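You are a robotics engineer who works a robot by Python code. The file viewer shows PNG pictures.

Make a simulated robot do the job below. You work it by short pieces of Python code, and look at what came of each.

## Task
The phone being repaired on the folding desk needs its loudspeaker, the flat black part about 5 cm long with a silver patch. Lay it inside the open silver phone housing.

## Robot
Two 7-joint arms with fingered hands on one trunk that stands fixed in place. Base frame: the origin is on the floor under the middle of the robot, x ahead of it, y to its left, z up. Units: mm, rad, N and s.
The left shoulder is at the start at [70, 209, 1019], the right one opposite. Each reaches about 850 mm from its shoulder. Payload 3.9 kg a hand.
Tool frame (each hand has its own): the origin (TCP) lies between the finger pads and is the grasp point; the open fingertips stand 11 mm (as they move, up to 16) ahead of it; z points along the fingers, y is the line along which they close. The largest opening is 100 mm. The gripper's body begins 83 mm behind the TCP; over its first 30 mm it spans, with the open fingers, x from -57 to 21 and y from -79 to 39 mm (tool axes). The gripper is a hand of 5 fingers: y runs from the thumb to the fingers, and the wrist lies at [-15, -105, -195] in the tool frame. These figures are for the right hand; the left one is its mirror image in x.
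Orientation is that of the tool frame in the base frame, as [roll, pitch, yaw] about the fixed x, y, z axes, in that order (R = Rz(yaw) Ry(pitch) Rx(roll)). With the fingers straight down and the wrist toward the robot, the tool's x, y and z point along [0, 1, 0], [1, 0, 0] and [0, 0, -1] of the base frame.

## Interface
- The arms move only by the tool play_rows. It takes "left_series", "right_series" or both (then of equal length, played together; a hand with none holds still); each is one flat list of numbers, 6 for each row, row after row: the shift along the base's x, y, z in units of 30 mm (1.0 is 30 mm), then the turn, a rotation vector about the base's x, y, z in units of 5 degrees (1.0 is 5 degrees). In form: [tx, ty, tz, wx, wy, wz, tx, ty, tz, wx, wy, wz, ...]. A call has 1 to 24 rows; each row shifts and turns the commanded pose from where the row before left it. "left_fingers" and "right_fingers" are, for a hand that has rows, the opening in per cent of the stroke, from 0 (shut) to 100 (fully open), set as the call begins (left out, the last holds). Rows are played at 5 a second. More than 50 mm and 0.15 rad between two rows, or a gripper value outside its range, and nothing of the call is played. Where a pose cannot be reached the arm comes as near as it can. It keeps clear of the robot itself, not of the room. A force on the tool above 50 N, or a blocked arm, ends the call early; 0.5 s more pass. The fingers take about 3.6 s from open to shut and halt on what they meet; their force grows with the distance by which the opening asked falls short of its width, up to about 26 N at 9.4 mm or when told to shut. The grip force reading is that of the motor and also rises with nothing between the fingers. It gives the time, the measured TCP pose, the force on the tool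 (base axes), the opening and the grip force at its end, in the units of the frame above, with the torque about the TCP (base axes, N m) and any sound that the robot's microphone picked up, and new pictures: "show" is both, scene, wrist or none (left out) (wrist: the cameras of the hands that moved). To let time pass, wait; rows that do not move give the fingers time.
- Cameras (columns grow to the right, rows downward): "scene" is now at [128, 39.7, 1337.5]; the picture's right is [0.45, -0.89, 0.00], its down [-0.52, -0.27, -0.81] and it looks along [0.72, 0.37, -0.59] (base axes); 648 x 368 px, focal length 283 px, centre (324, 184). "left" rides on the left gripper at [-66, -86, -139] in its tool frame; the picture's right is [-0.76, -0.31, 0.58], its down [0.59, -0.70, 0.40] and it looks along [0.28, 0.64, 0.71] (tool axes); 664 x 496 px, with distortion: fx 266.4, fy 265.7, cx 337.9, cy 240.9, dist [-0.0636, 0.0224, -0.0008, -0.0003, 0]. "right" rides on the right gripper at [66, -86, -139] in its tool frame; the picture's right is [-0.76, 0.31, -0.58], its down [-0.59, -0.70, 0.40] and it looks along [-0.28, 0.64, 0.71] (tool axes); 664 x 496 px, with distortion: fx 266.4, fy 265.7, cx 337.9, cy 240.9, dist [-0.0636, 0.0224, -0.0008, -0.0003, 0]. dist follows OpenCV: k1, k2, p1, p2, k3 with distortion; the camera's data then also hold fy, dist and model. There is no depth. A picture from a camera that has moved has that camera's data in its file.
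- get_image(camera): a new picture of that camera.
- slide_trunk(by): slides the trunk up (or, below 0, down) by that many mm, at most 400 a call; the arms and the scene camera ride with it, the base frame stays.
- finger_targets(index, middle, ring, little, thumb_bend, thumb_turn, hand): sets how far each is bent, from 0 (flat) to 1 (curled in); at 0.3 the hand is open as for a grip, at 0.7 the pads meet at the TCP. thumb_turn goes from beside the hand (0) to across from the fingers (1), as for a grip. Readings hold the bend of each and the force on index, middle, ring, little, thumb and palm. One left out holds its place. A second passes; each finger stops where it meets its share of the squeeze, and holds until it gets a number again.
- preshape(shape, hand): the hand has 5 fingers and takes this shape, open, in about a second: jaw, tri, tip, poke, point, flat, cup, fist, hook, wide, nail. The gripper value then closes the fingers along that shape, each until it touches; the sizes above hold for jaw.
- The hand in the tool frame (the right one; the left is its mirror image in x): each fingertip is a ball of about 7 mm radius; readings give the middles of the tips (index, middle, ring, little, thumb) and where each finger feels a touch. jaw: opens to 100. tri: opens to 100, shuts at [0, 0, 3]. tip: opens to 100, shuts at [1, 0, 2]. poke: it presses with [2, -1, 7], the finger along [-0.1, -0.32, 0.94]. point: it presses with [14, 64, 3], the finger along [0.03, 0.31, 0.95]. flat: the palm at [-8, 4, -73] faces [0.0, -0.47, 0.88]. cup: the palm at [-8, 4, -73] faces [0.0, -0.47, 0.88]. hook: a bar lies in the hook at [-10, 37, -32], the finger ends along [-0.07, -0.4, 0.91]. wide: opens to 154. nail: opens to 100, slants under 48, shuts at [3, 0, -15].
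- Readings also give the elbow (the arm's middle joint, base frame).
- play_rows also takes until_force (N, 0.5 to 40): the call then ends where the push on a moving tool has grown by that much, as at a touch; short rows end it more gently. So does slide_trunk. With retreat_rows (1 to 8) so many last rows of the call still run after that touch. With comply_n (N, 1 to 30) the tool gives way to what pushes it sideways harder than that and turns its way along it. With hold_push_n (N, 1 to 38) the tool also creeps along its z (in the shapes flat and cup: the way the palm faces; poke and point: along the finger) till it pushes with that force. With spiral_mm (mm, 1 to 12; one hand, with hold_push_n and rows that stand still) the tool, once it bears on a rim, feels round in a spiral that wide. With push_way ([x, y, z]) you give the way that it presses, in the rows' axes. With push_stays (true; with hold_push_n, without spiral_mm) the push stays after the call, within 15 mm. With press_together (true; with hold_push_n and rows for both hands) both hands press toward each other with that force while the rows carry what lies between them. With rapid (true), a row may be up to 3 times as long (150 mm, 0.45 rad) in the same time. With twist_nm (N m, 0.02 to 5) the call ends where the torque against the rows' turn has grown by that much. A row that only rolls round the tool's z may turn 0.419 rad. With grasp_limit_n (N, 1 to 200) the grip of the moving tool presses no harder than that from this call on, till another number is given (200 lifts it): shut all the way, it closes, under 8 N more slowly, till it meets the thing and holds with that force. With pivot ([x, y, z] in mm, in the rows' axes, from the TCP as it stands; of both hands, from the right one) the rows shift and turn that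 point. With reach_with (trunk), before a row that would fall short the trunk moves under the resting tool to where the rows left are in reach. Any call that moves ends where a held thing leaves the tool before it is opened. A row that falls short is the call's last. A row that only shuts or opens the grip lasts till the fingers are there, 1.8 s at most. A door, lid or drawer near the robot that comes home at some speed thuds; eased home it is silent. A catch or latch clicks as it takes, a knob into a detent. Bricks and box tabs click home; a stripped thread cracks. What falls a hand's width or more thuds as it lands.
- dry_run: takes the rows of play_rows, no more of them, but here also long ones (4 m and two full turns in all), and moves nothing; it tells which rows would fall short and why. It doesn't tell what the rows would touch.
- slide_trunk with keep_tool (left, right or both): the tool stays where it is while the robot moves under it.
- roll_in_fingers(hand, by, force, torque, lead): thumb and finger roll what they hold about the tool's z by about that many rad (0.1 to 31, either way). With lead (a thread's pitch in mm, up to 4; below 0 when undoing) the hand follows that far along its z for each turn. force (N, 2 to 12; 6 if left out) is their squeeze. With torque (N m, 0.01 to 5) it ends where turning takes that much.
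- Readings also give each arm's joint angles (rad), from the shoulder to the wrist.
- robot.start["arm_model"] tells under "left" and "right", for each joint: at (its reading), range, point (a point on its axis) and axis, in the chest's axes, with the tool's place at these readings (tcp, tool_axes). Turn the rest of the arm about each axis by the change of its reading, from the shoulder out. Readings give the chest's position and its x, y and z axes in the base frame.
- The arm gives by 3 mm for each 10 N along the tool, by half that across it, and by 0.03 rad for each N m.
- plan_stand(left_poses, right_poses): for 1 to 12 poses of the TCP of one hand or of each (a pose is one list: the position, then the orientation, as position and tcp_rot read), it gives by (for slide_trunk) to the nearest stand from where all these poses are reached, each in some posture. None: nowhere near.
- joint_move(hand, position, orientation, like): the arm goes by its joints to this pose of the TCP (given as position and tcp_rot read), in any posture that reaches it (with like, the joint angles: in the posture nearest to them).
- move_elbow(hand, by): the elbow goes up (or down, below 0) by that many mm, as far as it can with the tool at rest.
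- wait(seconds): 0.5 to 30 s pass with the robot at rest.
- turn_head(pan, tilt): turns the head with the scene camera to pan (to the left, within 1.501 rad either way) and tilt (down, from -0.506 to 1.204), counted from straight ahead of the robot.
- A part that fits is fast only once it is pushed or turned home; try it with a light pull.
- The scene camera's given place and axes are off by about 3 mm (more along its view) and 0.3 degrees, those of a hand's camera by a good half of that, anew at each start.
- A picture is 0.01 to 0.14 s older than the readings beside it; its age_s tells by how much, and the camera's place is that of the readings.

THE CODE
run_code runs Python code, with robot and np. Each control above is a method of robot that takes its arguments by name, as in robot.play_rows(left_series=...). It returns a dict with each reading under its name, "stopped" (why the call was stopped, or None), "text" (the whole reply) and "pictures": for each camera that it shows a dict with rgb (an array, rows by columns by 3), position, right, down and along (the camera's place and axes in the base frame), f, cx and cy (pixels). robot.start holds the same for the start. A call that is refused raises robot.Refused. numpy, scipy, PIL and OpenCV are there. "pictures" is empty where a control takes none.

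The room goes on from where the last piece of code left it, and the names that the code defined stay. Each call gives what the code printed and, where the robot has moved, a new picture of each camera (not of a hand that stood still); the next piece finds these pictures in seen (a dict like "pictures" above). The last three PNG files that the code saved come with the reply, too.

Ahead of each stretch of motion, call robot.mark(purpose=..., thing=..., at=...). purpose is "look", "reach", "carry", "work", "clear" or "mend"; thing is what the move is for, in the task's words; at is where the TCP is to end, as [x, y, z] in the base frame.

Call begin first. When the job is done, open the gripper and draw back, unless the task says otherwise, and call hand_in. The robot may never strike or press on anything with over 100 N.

Request:
begin()

```text
The code runs in /workdir/runs/start0.
time_s: 0.0
left_position: [348.2, 488.7, 856.5]
left_tcp_rot: [-3.14, 0.001, 2.067]
left_contact_force: [0.4, -0.5, 0.0]
left_wrist_torque: [0.0, -0.01, -0.02]
left_gripper_width: 99.7
left_finger_force: 0.1
left_shape: jaw
left_bend: [0.3, 0.3, 0.3, 0.3, 0.3, 0.98]
left_finger forces: [0.0, 0.0, 0.0, 0.0, 0.0, 0.0]
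left_fingertips: [[-6.3, 53.8, -0.8], [11.4, 56.5, 3.5], [28.3, 57.9, 0.9], [42.5, 54.2, -20.5], [-1.0, -57.5, 2.7]]
left_joint angles: [2.625, -0.166, -1.08, 2.337, -1.688, 0.836, 1.175]
left_elbow: [226.7, 186.1, 1263.9]
right_position: [498.8, -0.2, 904.0]
right_tcp_rot: [3.14, 0.002, 2.064]
right_contact_force: [-0.8, 0.1, 0.2]
right_wrist_torque: [-0.01, -0.03, 0.01]
right_gripper_width: 100.1
right_finger_force: 0.0
right_shape: jaw
right_bend: [0.3, 0.3, 0.3, 0.3, 0.3, 0.98]
right_finger forces: [0.0, 0.1, 0.0, 0.0, 0.0, 0.0]
right_fingertips: [[6.1, 55.4, -0.5], [-11.0, 57.2, 3.6], [-28.9, 56.8, 0.1], [-43.1, 53.4, -21.0], [-1.1, -57.9, 2.8]]
right_joint angles: [2.958, -0.169, 0.353, 2.032, 0.646, -0.311, -0.508]
right_elbow: [149.0, -150.8, 1291.0]
trunk travel left (down, up): [-660.0, 180.0]
chest position: [-0.2, 0.8, 1019.5]
chest axes: [[1.0, 0.0, 0.0], [0.0, 1.0, 0.0], [0.0, 0.0, 1.0]]
head pan, tilt: [0.471, 0.627]
at 0 s; pictures: scene, right, left
```

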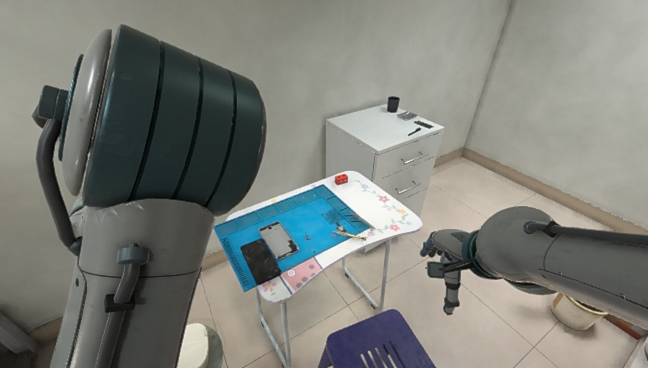

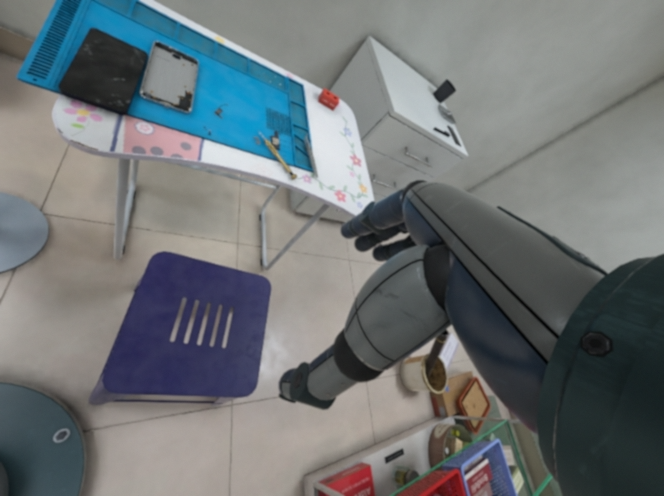

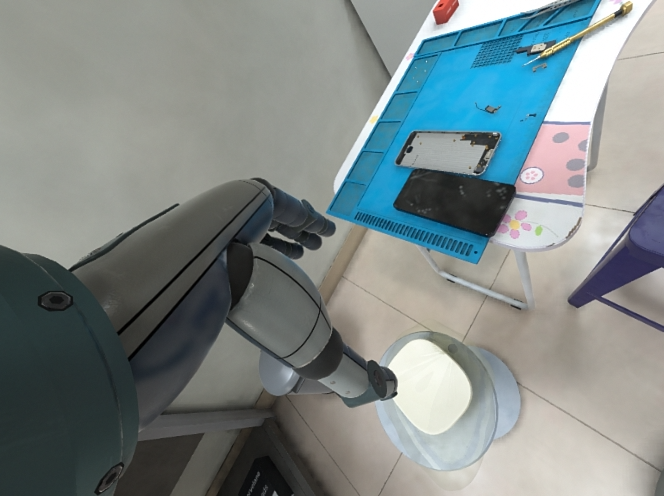

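```python
import numpy as np, cv2
from PIL import Image
print(robot.start.keys())
P=robot.start['pictures']
for k,v in P.items():
    print(k,{a:(b if a!='rgb' else b.shape) for a,b in v.items()})
def crop(p,box,s,name):
    im=Image.fromarray(p['rgb'].astype(np.uint8)).crop(box)
    im=im.resize((int(im.width*s),int(im.height*s)),Image.BICUBIC); im.save(name)
crop(P['scene'],(200,160,440,320),5,'a.png')
crop(P['left'],(380,0,664,240),4,'b.png')
crop(P['right'],(120,20,380,220),4,'c.png')
print(robot.start['arm_model'])
```

```text
dict_keys(['stopped', 'text', 'time_s', 'left_position', 'left_tcp_rot', 'left_contact_force', 'left_wrist_torque', 'left_gripper_width', 'left_finger_force', 'left_shape', 'left_bend', 'left_finger forces', 'left_fingertips', 'left_joint angles', 'left_elbow', 'right_position', 'right_tcp_rot', 'right_contact_force', 'right_wrist_torque', 'right_gripper_width', 'right_finger_force', 'right_shape', 'right_bend', 'right_finger forces', 'right_fingertips', 'right_joint angles', 'right_elbow', 'trunk travel left (down, up)', 'chest position', 'chest axes', 'head pan, tilt', 'pictures', 'arm_model'])
scene {'position': array([ 128. ,   39.7, 1337.5]), 'right': array([ 0.4538, -0.8911,  0.    ]), 'down': array([-0.5222, -0.2659, -0.8103]), 'along': array([ 0.7221,  0.3677, -0.586 ]), 'f': 282.8, 'cx': 324.0, 'cy': 184.0, 'age_s': 0.033, 'rgb': (368, 648, 3)}
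right {'position': array([ 393.6,   16. , 1043.6]), 'right': array([ 0.6282, -0.5209,  0.5781]), 'down': array([-0.3393, -0.852 , -0.3989]), 'along': array([ 0.7003,  0.0545, -0.7118]), 'f': 266.4, 'cx': 337.9, 'cy': 240.9, 'fy': 265.7, 'dist': array([-0.0636,  0.0224, -0.0008, -0.0003,  0.    ]), 'model': 'radial', 'age_s': 0.049, 'rgb': (496, 664, 3)}
left {'position': array([303.6, 389.1, 996.4]), 'right': array([ 0.0885, -0.8118, -0.5771]), 'down': array([-0.8991,  0.1844, -0.3972]), 'along': array([ 0.4288,  0.5539, -0.7136]), 'f': 266.4, 'cx': 337.9, 'cy': 240.9, 'fy': 265.7, 'dist': array([-0.0636,  0.0224, -0.0008, -0.0003,  0.    ]), 'model': 'radial', 'age_s': 0.038, 'rgb': (496, 664, 3)}
{'left': {'at': [2.6248, -0.16616, -1.07984, 2.33752, -1.68791, 0.83619, 1.17478], 'range': [[-1.15192, 2.96706], [-0.40143, 2.56563], [-2.56563, 2.56563], [0.03491, 2.51327], [-2.86234, 2.86234], [-2.86234, 2.86234], [-3.00197, 3.00197]], 'point': [[70.0, 139.5, 0.0], [70.0, 208.7, 0.0], [112.1, 194.4, 74.1], [224.7, 186.9, 243.9], [246.0, 281.2, 187.7], [248.1, 450.9, 33.9], [277.2, 466.6, -10.0]], 'axis': [[0.0, -1.0, 0.0], [-0.8694, 0.0, 0.494], [-0.4872, 0.1654, -0.8575], [-0.7282, 0.465, 0.5035], [-0.0091, -0.7411, 0.6713], [-0.6676, -0.7401, -0.0811], [-0.5295, -0.2857, 0.7988]], 'slides': [False, False, False, False, False, False, False], 'tcp': [347.8, 487.6, -161.1], 'tool_axes': [[-0.4752, 0.8799, -0.0003], [0.8799, 0.4752, -0.0002], [0.0, -0.0004, -1.0]]}, 'right': {'at': [2.95903, -0.16965, 0.35273, 2.03226, 0.6463, -0.31119, -0.50859], 'range': [[-1.15192, 2.96706], [-0.40143, 2.56563], [-2.56563, 2.56563], [0.03491, 2.51327], [-2.86234, 2.86234], [-2.86234, 2.86234], [-3.00197, 3.00197]], 'point': [[70.0, -139.5, 0.0], [70.0, -208.8, 0.0], [85.5, -194.2, 83.8],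 [148.6, -150.0, 272.5], [244.9, -116.2, 226.8], [413.7, -63.6, 81.2], [442.9, -47.9, 37.3]], 'axis': [[0.0, -1.0, 0.0], [0.9834, 0.0, -0.1815], [0.1789, 0.1689, 0.9693], [-0.3686, 0.9249, -0.0932], [0.7371, 0.2297, -0.6355], [0.3281, -0.6824, -0.6532], [0.5308, 0.2859, -0.7978]], 'slides': [False, False, False, False, False, False, False], 'tcp': [499.5, -0.4, -113.6], 'tool_axes': [[-0.4743, 0.8803, -0.0001], [0.8803, 0.4743, 0.0014], [0.0013, 0.0005, -1.0]]}}
at 0 s; pictures: a.png, b.png, c.png
```

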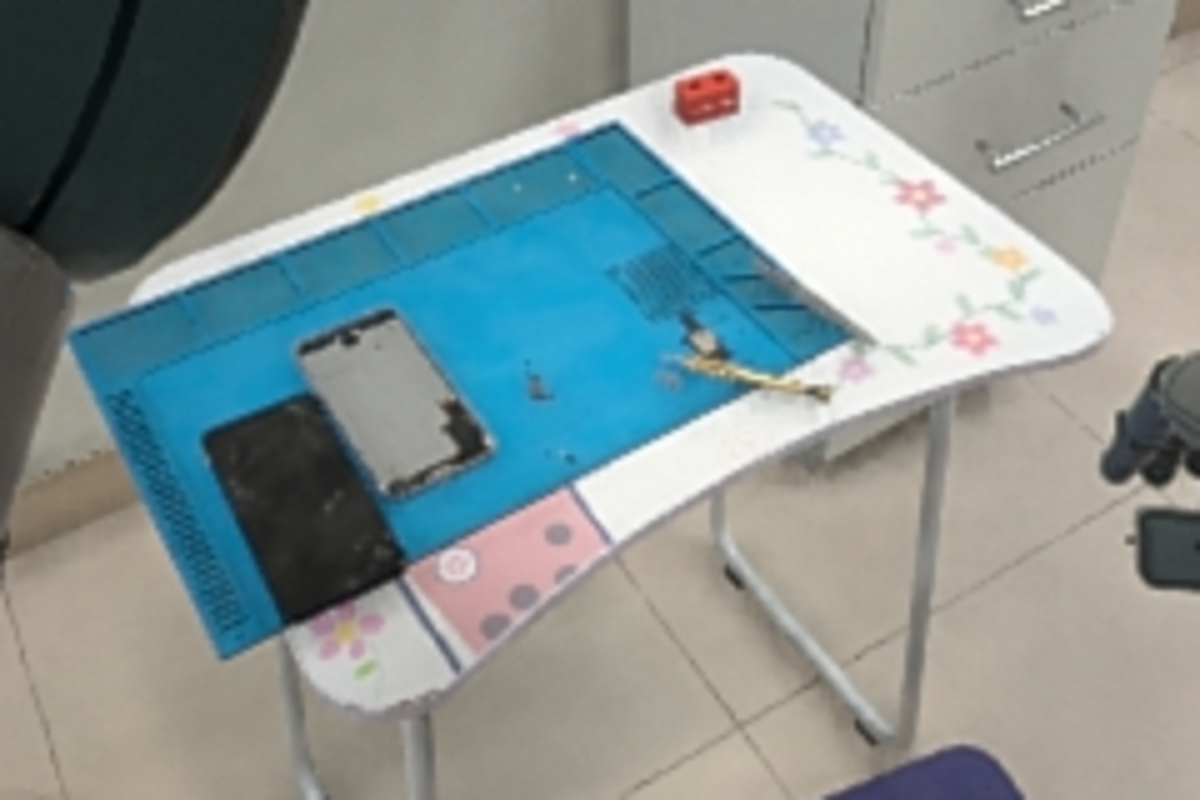

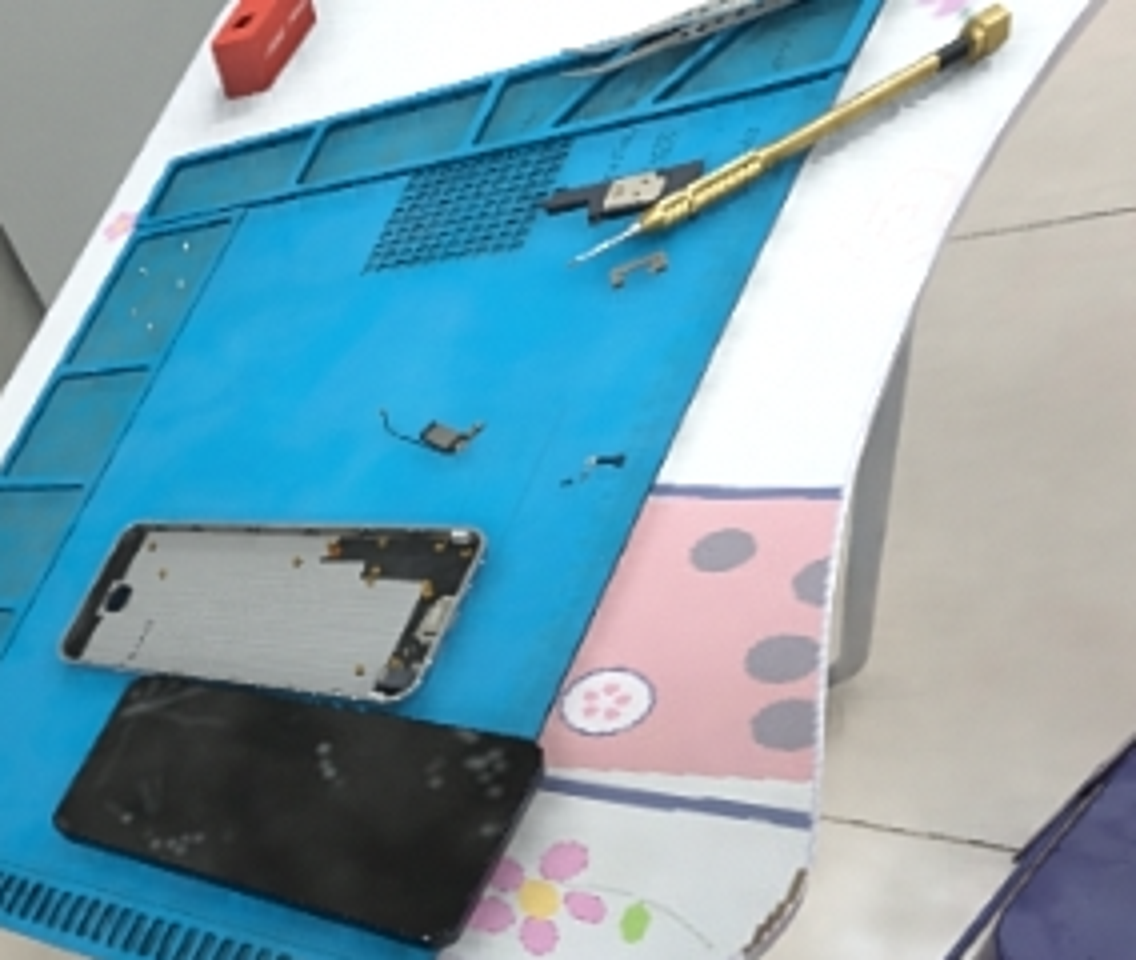

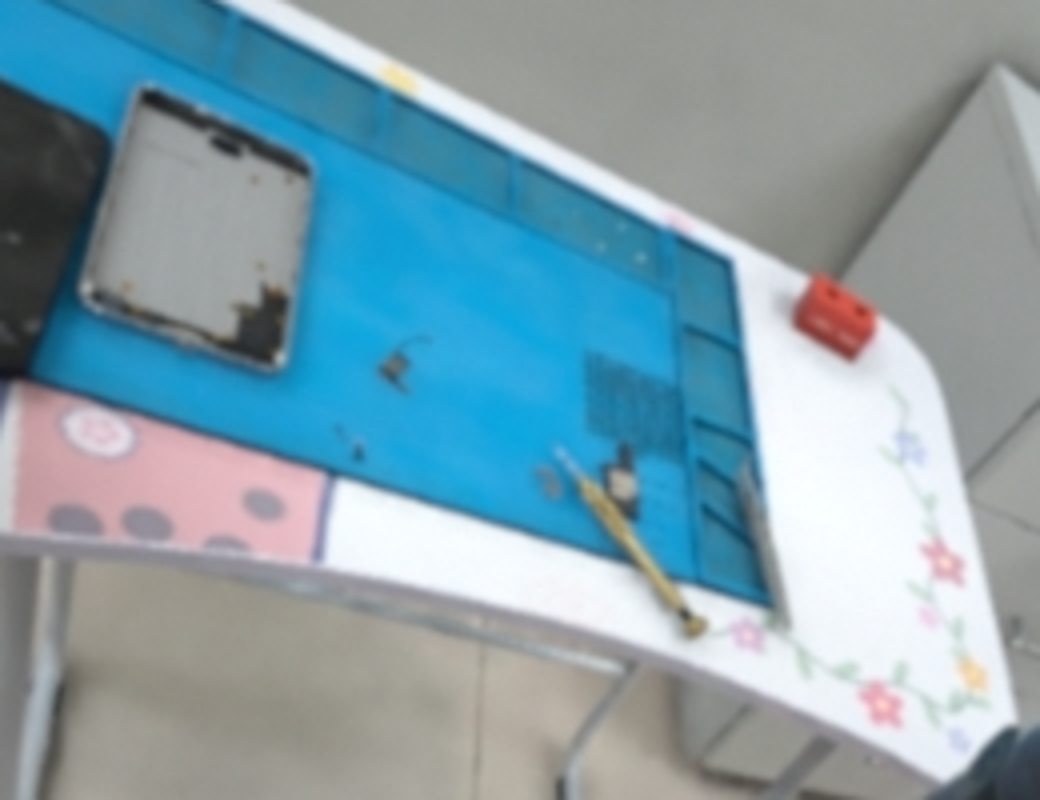

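```python
from scipy.spatial.transform import Rotation as Rot
def ray(p,u,v):
    if 'dist' in p:
        K=np.array([[p['f'],0,p['cx']],[0,p['fy'],p['cy']],[0,0,1]])
        x,y=cv2.undistortPointsIter(np.array([[[u,v]]],float),K,np.array(p['dist']),None,None,(3,50,1e-9))[0,0]
    else:
        x=(u-p['cx'])/p['f']; y=(v-p['cy'])/p['f']
    d=x*np.array(p['right'])+y*np.array(p['down'])+np.array(p['along'])
    return np.array(p['position'],float),d/np.linalg.norm(d)
def proj(p,X):
    X=np.atleast_2d(X)-p['position']
    c=np.stack([X@p['right'],X@p['down'],X@p['along']],1)
    K=np.array([[p['f'],0,p['cx']],[0,p.get('fy',p['f']),p['cy']],[0,0,1]])
    return cv2.projectPoints(c,np.zeros(3),np.zeros(3),K,np.array(p.get('dist',np.zeros(5))))[0][:,0]
def tri(obs):
    A=np.zeros((3,3));b=np.zeros(3);R=[]
    for p,u,v in obs:
        o,d=ray(p,u,v);M=np.eye(3)-np.outer(d,d);A+=M;b+=M@o;R.append((o,M))
    X=np.linalg.solve(A,b)
    return X.round(1),[round(float(np.linalg.norm(M@(X-o))),1) for o,M in R]
def onz(p,u,v,z):
    o,d=ray(p,u,v);return o+d*(z-o[2])/d[2]
S=lambda x,y:(P['scene'],200+x/5-.5,160+y/5-.5)
L=lambda x,y:(P['left'],380+x/4-.5,y/4-.5)
Rr=lambda x,y:(P['right'],120+x/4-.5,20+y/4-.5)
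print('silver',tri([S(705,341),L(635,190),Rr(621,485)]))
print('small',tri([S(538,388),L(440,437),Rr(394,366)]))
print('mat far corner',tri([S(618,121),L(172,160),Rr(733,260)]))
print('flower badge',tri([S(456,565),L(607,701),Rr(98,432)]))
print('pink corner',tri([S(573,487),L(654,489),Rr(330,475)]))
print('sd end',tri([S(824,393),L(988,30),Rr(694,626)]))
print('housing cam',tri([S(350,340),L(119,598),Rr(227,147)]))
print('mat c',tri([S(222,659),(P['left'],478,263),(P['right'],18,79)]))
```

```text
silver (array([772.8, 300.8, 652.7]), [3.7, 1.2, 2.7])
small (array([686.9, 383.2, 649.2]), [3.3, 1.5, 2.1])
mat far corner (array([977.4, 472.4, 651.2]), [3.8, 1.8, 2.7])
flower badge (array([547. , 356.9, 644.7]), [4.6, 2.1, 2.9])
pink corner (array([628.1, 325.6, 645.2]), [2.8, 1.1, 1.8])
sd end (array([762.1, 211. , 655.2]), [3.9, 1.0, 3.1])
housing cam (array([668.4, 519.7, 647.5]), [4.5, 2.4, 2.3])
mat c (array([436. , 436.8, 645.7]), [5.0, 2.9, 2.6])
at 0 s; pictures: none, as the robot has not moved
```

```python
from PIL import ImageDraw
def ortho(p,c,half,z,s=6,name=None,grid=10):
    # picture: right = +x, up = +y
    n=int(2*half*s)
    xs=c[0]-half+(np.arange(n)+.5)/s; ys=c[1]+half-(np.arange(n)+.5)/s
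    X,Y=np.meshgrid(xs,ys)
    W=np.stack([X.ravel(),Y.ravel(),np.full(X.size,z)],1)-p['position']
    zc=W@p['along'];x=W@p['right']/zc;y=W@p['down']/zc
    if 'dist' in p:
        k1,k2,p1,p2,k3=p['dist'];r2=x*x+y*y;f=1+k1*r2+k2*r2*r2
        x,y=x*f+2*p1*x*y+p2*(r2+2*x*x),y*f+p1*(r2+2*y*y)+2*p2*x*y
    u=(x*p['f']+p['cx']).reshape(n,n).astype(np.float32);v=(y*p.get('fy',p['f'])+p['cy']).reshape(n,n).astype(np.float32)
    a=cv2.remap(p['rgb'].astype(np.uint8),u,v,cv2.INTER_CUBIC)
    im=Image.fromarray(a);d=ImageDraw.Draw(im,'RGBA')
    if grid:
        for g in range(int(np.ceil((c[0]-half)/grid))*grid,int(c[0]+half),grid):
            q=(g-c[0]+half)*s;d.line([(q,0),(q,n)],fill=(255,255,255,50));d.text((q+2,2),str(g),fill=(255,255,0,255))
        for g in range(int(np.ceil((c[1]-half)/grid))*grid,int(c[1]+half),grid):
            q=(c[1]+half-g)*s;d.line([(0,q),(n,q)],fill=(255,255,255,50));d.text((2,q+2),str(g),fill=(255,255,0,255))
    if name: im.save(name)
    return im
ims=[ortho(P[k],(770,300),60,650,5) for k in ('scene','left','right')]
W=Image.new('RGB',(1800,600));[W.paste(m,(600*i,0)) for i,m in enumerate(ims)];W.save('a.png')
ortho(P['left'],(700,420),280,648,2,'b.png',grid=50)
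```

```text
at 0 s; pictures: a.png, b.png
```

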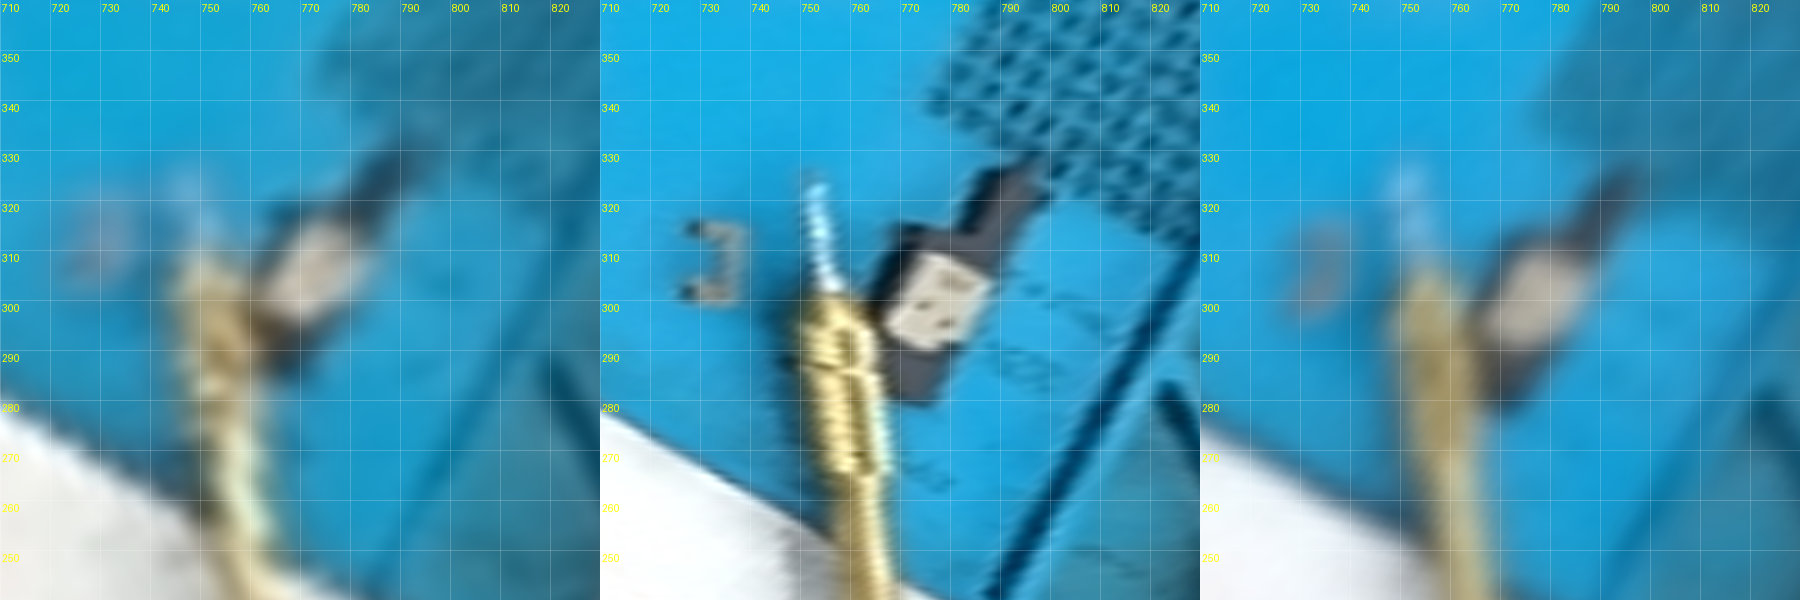

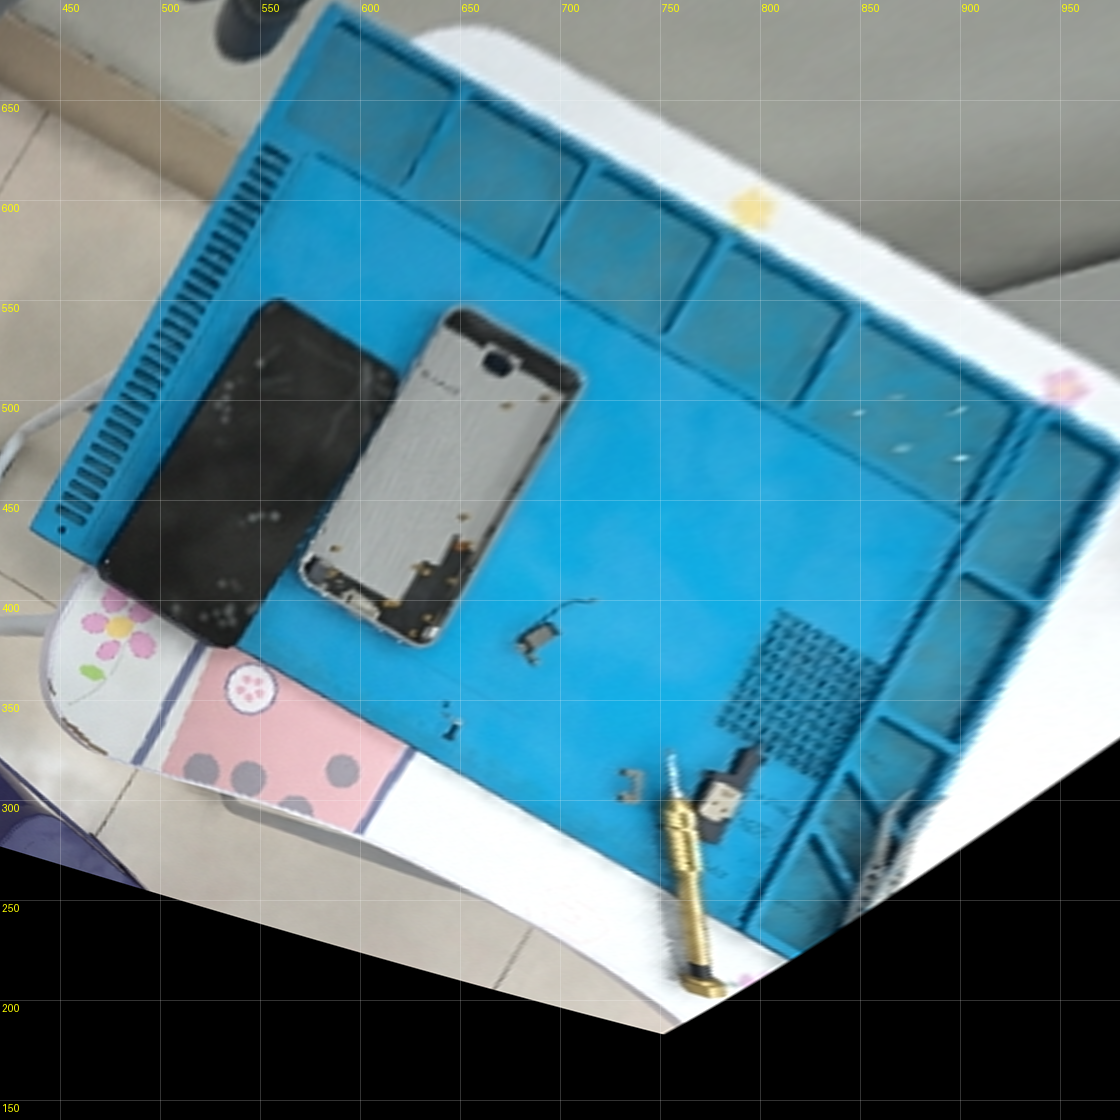

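```python
for yaw in (60,70,80,90):
    y=np.radians(yaw)
    try:
        r=robot.plan_stand(left_poses=[[778,308,642,np.pi,0,y],[778,308,720,np.pi,0,y],[640,465,645,np.pi,0,y]])
        print(yaw,r['text'])
    except robot.Refused as e: print(yaw,e)
M=robot.start['arm_model']['left']
at=np.array(M['at']);pts=np.array(M['point']);axs=np.array(M['axis']);rng=np.array(M['range'])
def fk(q):
    R=np.eye(3);t=np.zeros(3);J=[]
    for i in range(7):
        J.append(R@pts[i]+t)
        Ri=Rot.from_rotvec(axs[i]/np.linalg.norm(axs[i])*(q[i]-at[i])).as_matrix()
        t=t+R@(pts[i]-Ri@pts[i]);R=R@Ri
    return R@np.array(M['tcp'])+t,R@np.array(M['tool_axes']).T,np.array(J)
for e in (0.035,0.2,0.4,0.6,0.8,1.0):
    q=at.copy();q[3]=e;_,_,J=fk(q);print(e,np.linalg.norm(J[5]-J[1]))
```

```text
60 by: None
70 by: None
80 by: None
90 by: None
0.035 625.9042970707503
0.2 627.7859452197104
0.4 624.3766678456552
0.6 614.76698223341
0.8 599.0547353505598
1.0 577.4001723131437
at 0 s; pictures: scene
```

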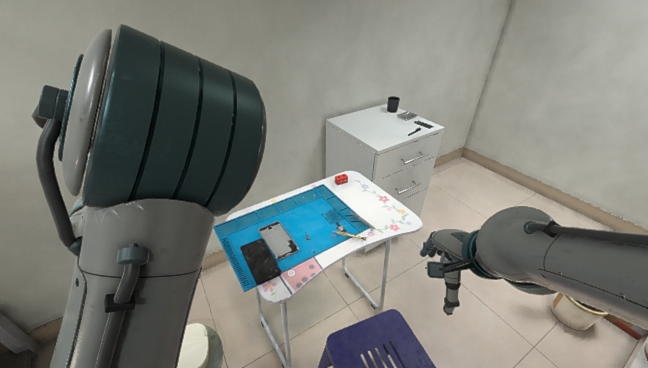

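```python
def Rdown(ang):  # ang: direction of tool y in deg
    a=np.radians(ang);y=np.array([np.cos(a),np.sin(a),0]);z=np.array([0,0,-1.]);return np.stack([np.cross(y,z),y,z],1)
def Rt(ang,tx=0,ty=0): # tx: z leans toward +y_tool ; ty: z leans toward +x_tool
    return Rdown(ang)@Rot.from_euler('YX',[ty,-tx],degrees=True).as_matrix()
def rpy(R): return list(Rot.from_matrix(R).as_euler('xyz'))
p0,R0,J=fk(at); wr=R0.T@(J[5]-p0);print(wr)
for ang,tx,ty in [(-30,0,0),(-20,0,0),(0,0,0),(15,0,0),(-30,5,0),(-30,10,0),(-30,15,0),(-30,0,10),(-30,0,20),(-30,5,5),(-30,5,10),(-30,10,10),(60,10,0),(60,0,-10),(60,0,-20)]:
    R=Rt(ang,tx,ty);p=np.array([778,308,642.])
    w=p+R@wr
    r=robot.plan_stand(left_poses=[list(p)+rpy(R)])
    print(ang,tx,ty,w.round(),round(np.linalg.norm(w[:2]-[70,209.5])),r['text'])
```

```text
[  15.02661 -105.20487 -194.98532]
-30 0 0 [694. 374. 837.] 646 by: None
-20 0 0 [684. 358. 837.] 632 by: None
0 0 0 [673. 323. 837.] 613 by: None
15 0 0 [672. 295. 837.] 609 by: None
-30 5 0 [680. 382. 827.] 634 by: None
-30 10 0 [666. 390. 816.] 623 by: None
-30 15 0 [654. 397. 803.] 613 by: None
-30 0 10 [677. 344. 837.] 622 by: None
-30 0 20 [661. 315. 830.] 600 by: None
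-30 5 5 [672. 368. 828.] 622 by: None
-30 5 10 [664. 354. 827.] 611 by: None
-30 10 10 [651. 363. 816.] 601 by: None
60 10 0 [696. 196. 816.] 626 by: None
60 0 -10 [683. 241. 831.] 614 by: None
60 0 -20 [655. 257. 820.] 587 by: -200.0
at 0 s; pictures: scene
```

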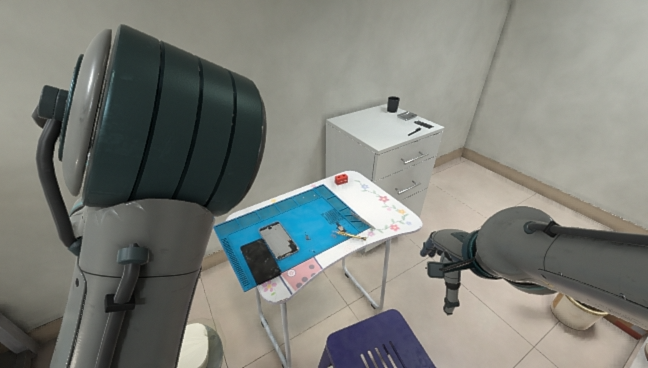

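```python
for ang,tx,ty in [(-30,0,22),(-30,0,25),(-30,0,28),(-30,0,30),(-30,5,20),(-30,5,25),(-25,0,20),(-20,0,15),(-20,0,20),(0,0,10),(0,5,0),(0,10,0),(-30,10,15)]:
    R=Rt(ang,tx,ty);p=np.array([778,308,642.])
    w=p+R@wr
    r=robot.plan_stand(left_poses=[list(p)+rpy(R)])
    print(ang,tx,ty,w.round(),round(np.linalg.norm(w[:2]-[70,209.5])),r['text'])
st=robot.start
def pose(r): return np.array(r['left_position'],float),Rot.from_euler('xyz',r['left_tcp_rot']).as_matrix()
def rows(p0,R0,p1,R1,n):
    dp=(np.array(p1)-p0)/30/n;dw=np.degrees(Rot.from_matrix(R1@R0.T).as_rotvec())/5/n
    return [float(x) for x in np.tile(np.r_[dp,dw],n)]
pc,Rc=pose(st)
for ang,tx,ty in [(-30,0,0),(-30,0,10),(-30,0,15),(-30,0,20),(-30,0,25)]:
    print(ang,tx,ty,robot.dry_run(left_series=rows(pc,Rc,[778,308,642],Rt(ang,tx,ty),20))['text'])
```

```text
-30 0 22 [657. 309. 828.] 596 by: -200.0
-30 0 25 [652. 301. 825.] 590 by: -200.0
-30 0 28 [648. 293. 821.] 584 by: -200.0
-30 0 30 [645. 287. 818.] 580 by: -200.0
-30 5 20 [648. 326. 821.] 590 by: -200.0
-30 5 25 [640. 313. 816.] 580 by: -200.0
-25 0 20 [660. 305. 830.] 598 by: None
-20 0 15 [667. 310. 834.] 605 by: None
-20 0 20 [661. 295. 830.] 597 by: None
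0 0 10 [673. 289. 837.] 608 by: None
0 5 0 [656. 323. 827.] 597 by: None
0 10 0 [641. 323. 816.] 582 by: -200.0
-30 10 15 [644. 350. 814.] 591 by: -200.0
-30 0 0 left hand would fall short: row 19, 20 (row 19: the arm is stretched; short by 18.0 mm and 0.035 rad; no clear posture reaches the last pose from here; with reach_with the robot looks for a place from which the rows are in reach)
left fingertips at the last pose, as now bent (base frame): [[822.0, 275.0, 644.0], [833.0, 289.0, 640.0], [842.0, 303.0, 644.0], [846.0, 318.0, 665.0], [728.0, 337.0, 641.0]]
-30 0 10 left hand would fall short: row 20 (row 20: the arm is stretched; short by 21.0 mm and 0.035 rad; the last pose is in reach with the trunk moved by -100.0 mm; with reach_with the robot looks for a place from which the rows are in reach)
left fingertips at the last pose, as now bent (base frame): [[822.0, 275.0, 643.0], [833.0, 289.0, 642.0], [842.0, 303.0, 649.0], [844.0, 314.0, 672.0], [728.0, 337.0, 641.0]]
-30 0 15 left hand would fall short: row 20 (row 20: the arm is stretched; short by 10.0 mm and 0.017 rad; the last pose is in reach with the trunk moved by -50.0 mm; with reach_with the robot looks for a place from which the rows are in reach)
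left fingertips at the last pose, as now bent (base frame): [[823.0, 275.0, 642.0], [833.0, 289.0, 643.0], [842.0, 302.0, 651.0], [842.0, 312.0, 675.0], [728.0, 337.0, 641.0]]
-30 0 20 every row is in reach
left fingertips at the last pose, as now bent (base frame): [[823.0, 275.0, 642.0], [833.0, 289.0, 644.0], [841.0, 301.0, 653.0], [841.0, 309.0, 678.0], [728.0, 338.0, 641.0]]
-30 0 25 every row is in reach
left fingertips at the last pose, as now bent (base frame): [[823.0, 275.0, 641.0], [833.0, 289.0, 645.0], [841.0, 301.0, 656.0], [840.0, 307.0, 681.0], [728.0, 338.0, 641.0]]
at 0 s; pictures: scene
```

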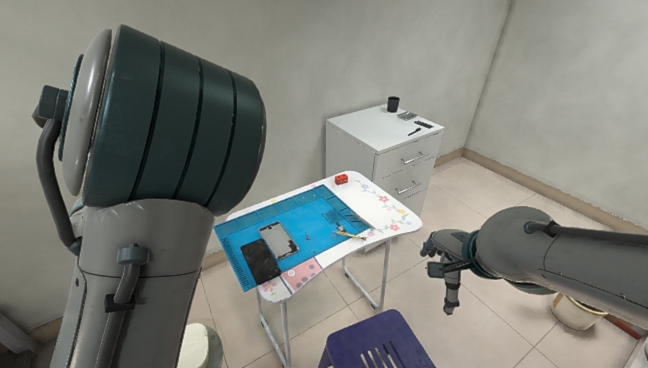

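```python
print('stool',tri([(P['scene'],396,310),(P['right'],268,280)]),tri([(P['scene'],329,337),(P['right'],157,255)]))
def smooth(p0,R0,p1,R1,n):
    t=np.linspace(0,1,n+1);s=0.35*t+0.65*(3*t**2-2*t**3);ds=np.diff(s)
    dp=(np.array(p1,float)-p0)/30;dw=np.degrees(Rot.from_matrix(R1@R0.T).as_rotvec())/5
    return [float(x) for d in ds for x in np.r_[dp*d,dw*d]]
Rg=Rt(-30,0,15)
ser=smooth(pc,Rc,[775,303,885],Rg,16)
print(np.abs(np.array(ser).reshape(-1,6)).max(0))
print(robot.dry_run(left_series=ser)['text'])
```

```text
stool (array([746.4,  63.3, 370.1]), [0.8, 0.8]) (array([531.2, 225.3, 410.5]), [3.0, 3.0])
[1.17363053 0.51064478 0.07837036 0.25943667 0.00511771 0.95848636]
every row is in reach
left fingertips at the last pose, as now bent (base frame): [[819.0, 269.0, 885.0], [830.0, 283.0, 885.0], [838.0, 296.0, 893.0], [839.0, 306.0, 918.0], [725.0, 332.0, 883.0]]
at 0 s; pictures: scene
```

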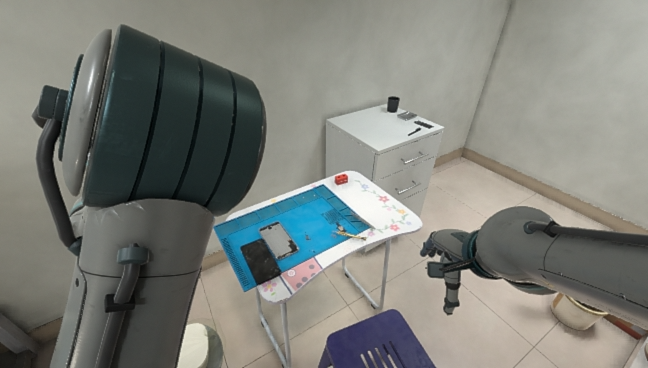

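```python
def show(r,keys=('stopped','time_s','left_position','left_tcp_rot','left_contact_force','left_wrist_torque','left_gripper_width','left_finger_force','left_bend','left_finger forces','left_fingertips','left_joint angles','left_elbow','chest position')):
    for k in keys:
        if k in r: print(k,r[k])
    p,R=pose(r);print('tips base',(p+np.array(r['left_fingertips'])@R.T).round(1).tolist())
robot.mark(purpose='reach',thing='loudspeaker',at=[778,308,650])
r=robot.preshape(shape='nail',hand='left');print(r['text'])
pc,Rc=pose(r)
r=robot.play_rows(left_series=smooth(pc,Rc,[775,303,885],Rg,16),left_fingers=32,show='both');show(r)
H1=r['pictures']
```

```text
time_s: 0.9
left_position: [348.1, 488.6, 856.6]
left_tcp_rot: [-3.14, 0.001, 2.067]
left_contact_force: [-0.4, -0.6, 0.7]
left_wrist_torque: [-0.02, 0.01, 0.0]
left_gripper_width: 99.7
left_finger_force: 0.1
left_shape: nail
left_bend: [0.3, 0.9, 0.91, 0.92, 0.29, 0.98]
left_finger forces: [0.0, 0.1, 0.0, 0.0, 0.1, 0.0]
left_fingertips: [[-0.6, 54.8, -1.0], [9.0, -11.1, -30.4], [24.1, -15.4, -35.2], [35.2, -13.8, -42.4], [-1.0, -57.5, 2.7]]
left_joint angles: [2.625, -0.166, -1.08, 2.337, -1.688, 0.836, 1.175]
left_elbow: [226.7, 186.1, 1263.9]
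right_position: [498.8, -0.2, 904.0]
right_tcp_rot: [3.14, 0.002, 2.064]
right_contact_force: [-0.1, 0.3, 0.0]
right_wrist_torque: [0.04, 0.01, -0.02]
right_gripper_width: 100.1
right_finger_force: 0.0
right_shape: jaw
right_bend: [0.3, 0.3, 0.3, 0.3, 0.3, 0.98]
right_finger forces: [0.1, 0.0, 0.1, 0.0, 0.0, 0.0]
right_fingertips: [[6.1, 55.4, -0.5], [-11.0, 57.2, 3.6], [-28.9, 56.8, 0.1], [-43.1, 53.4, -21.0], [-1.1, -57.9, 2.8]]
right_joint angles: [2.958, -0.169, 0.353, 2.032, 0.646, -0.311, -0.508]
right_elbow: [149.0, -150.8, 1291.0]
trunk travel left (down, up): [-660.0, 180.0]
chest position: [-0.2, 0.8, 1019.5]
chest axes: [[1.0, 0.0, 0.0], [0.0, 1.0, 0.0], [0.0, 0.0, 1.0]]
head pan, tilt: [0.471, 0.627]
stopped None
time_s 4.7
left_position [773.7, 300.8, 886.6]
left_tcp_rot [3.141, -0.262, 1.049]
left_contact_force [0.2, 0.5, 0.0]
left_wrist_torque [-0.02, -0.02, 0.03]
left_gripper_width 31.6
left_finger_force 0.1
left_bend [0.69, 0.91, 0.94, 0.96, 0.47, 1.0]
left_finger forces [0.0, 0.0, 0.0, 0.1, 0.0, 0.0]
left_fingertips [[-1.6, 23.3, -14.4], [8.5, -10.9, -32.4], [22.6, -17.7, -40.9], [33.4, -15.4, -49.6], [-1.8, -24.0, -14.7]]
left_joint angles [1.939, -0.072, -0.773, 0.689, -2.203, 1.044, 1.651]
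left_elbow [348.2, 207.0, 1101.5]
chest position [-0.4, 0.8, 1019.0]
tips base [[791.3, 284.6, 900.1], [764.1, 306.1, 920.1], [763.9, 319.4, 931.9], [770.0, 325.3, 943.1], [750.1, 308.0, 900.3]]
at 5 s; pictures: scene, left
```

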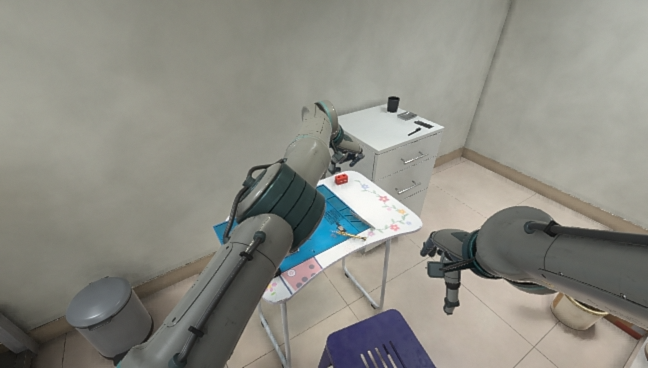

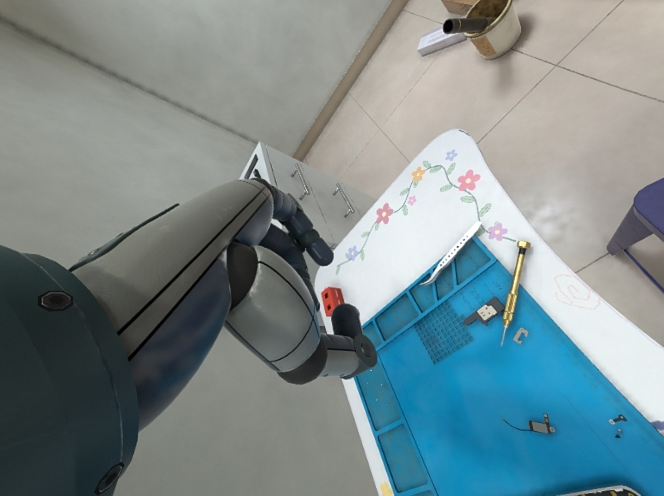

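```python
r=robot.slide_trunk(by=-185);show(r)
g=robot.get_image(camera='left');H2=g['pictures']
crop(H1['left'],(420,220,580,380),6,'a.png')
crop(H2['left'],(280,180,520,420),4,'b.png')
ims=[ortho(p,(770,300),50,650,8) for p in (H1['left'],H2['left'])]
W=Image.new('RGB',(1600,800));[W.paste(m,(800*i,0)) for i,m in enumerate(ims)];W.save('c.png')
```

```text
stopped None
time_s 7.5
left_position [774.5, 300.2, 701.6]
left_tcp_rot [3.139, -0.264, 1.05]
left_contact_force [-0.9, -0.9, 0.7]
left_wrist_torque [0.0, -0.03, 0.02]
left_gripper_width 31.6
left_finger_force 0.1
left_bend [0.69, 0.91, 0.94, 0.96, 0.47, 1.0]
left_finger forces [0.0, 0.1, 0.0, 0.1, 0.0, 0.1]
left_fingertips [[-1.6, 23.3, -14.4], [8.5, -10.9, -32.4], [22.6, -17.7, -40.9], [33.4, -15.4, -49.6], [-1.8, -24.0, -14.7]]
left_joint angles [1.941, -0.073, -0.773, 0.695, -2.199, 1.038, 1.649]
left_elbow [349.6, 206.7, 918.0]
chest position [-0.7, -1.2, 833.9]
tips base [[792.0, 284.0, 715.1], [764.9, 305.5, 735.1], [764.6, 318.7, 746.9], [770.6, 324.7, 758.2], [750.9, 307.3, 715.3]]
at 8 s; pictures: scene, right, left, a.png, b.png, c.png
```

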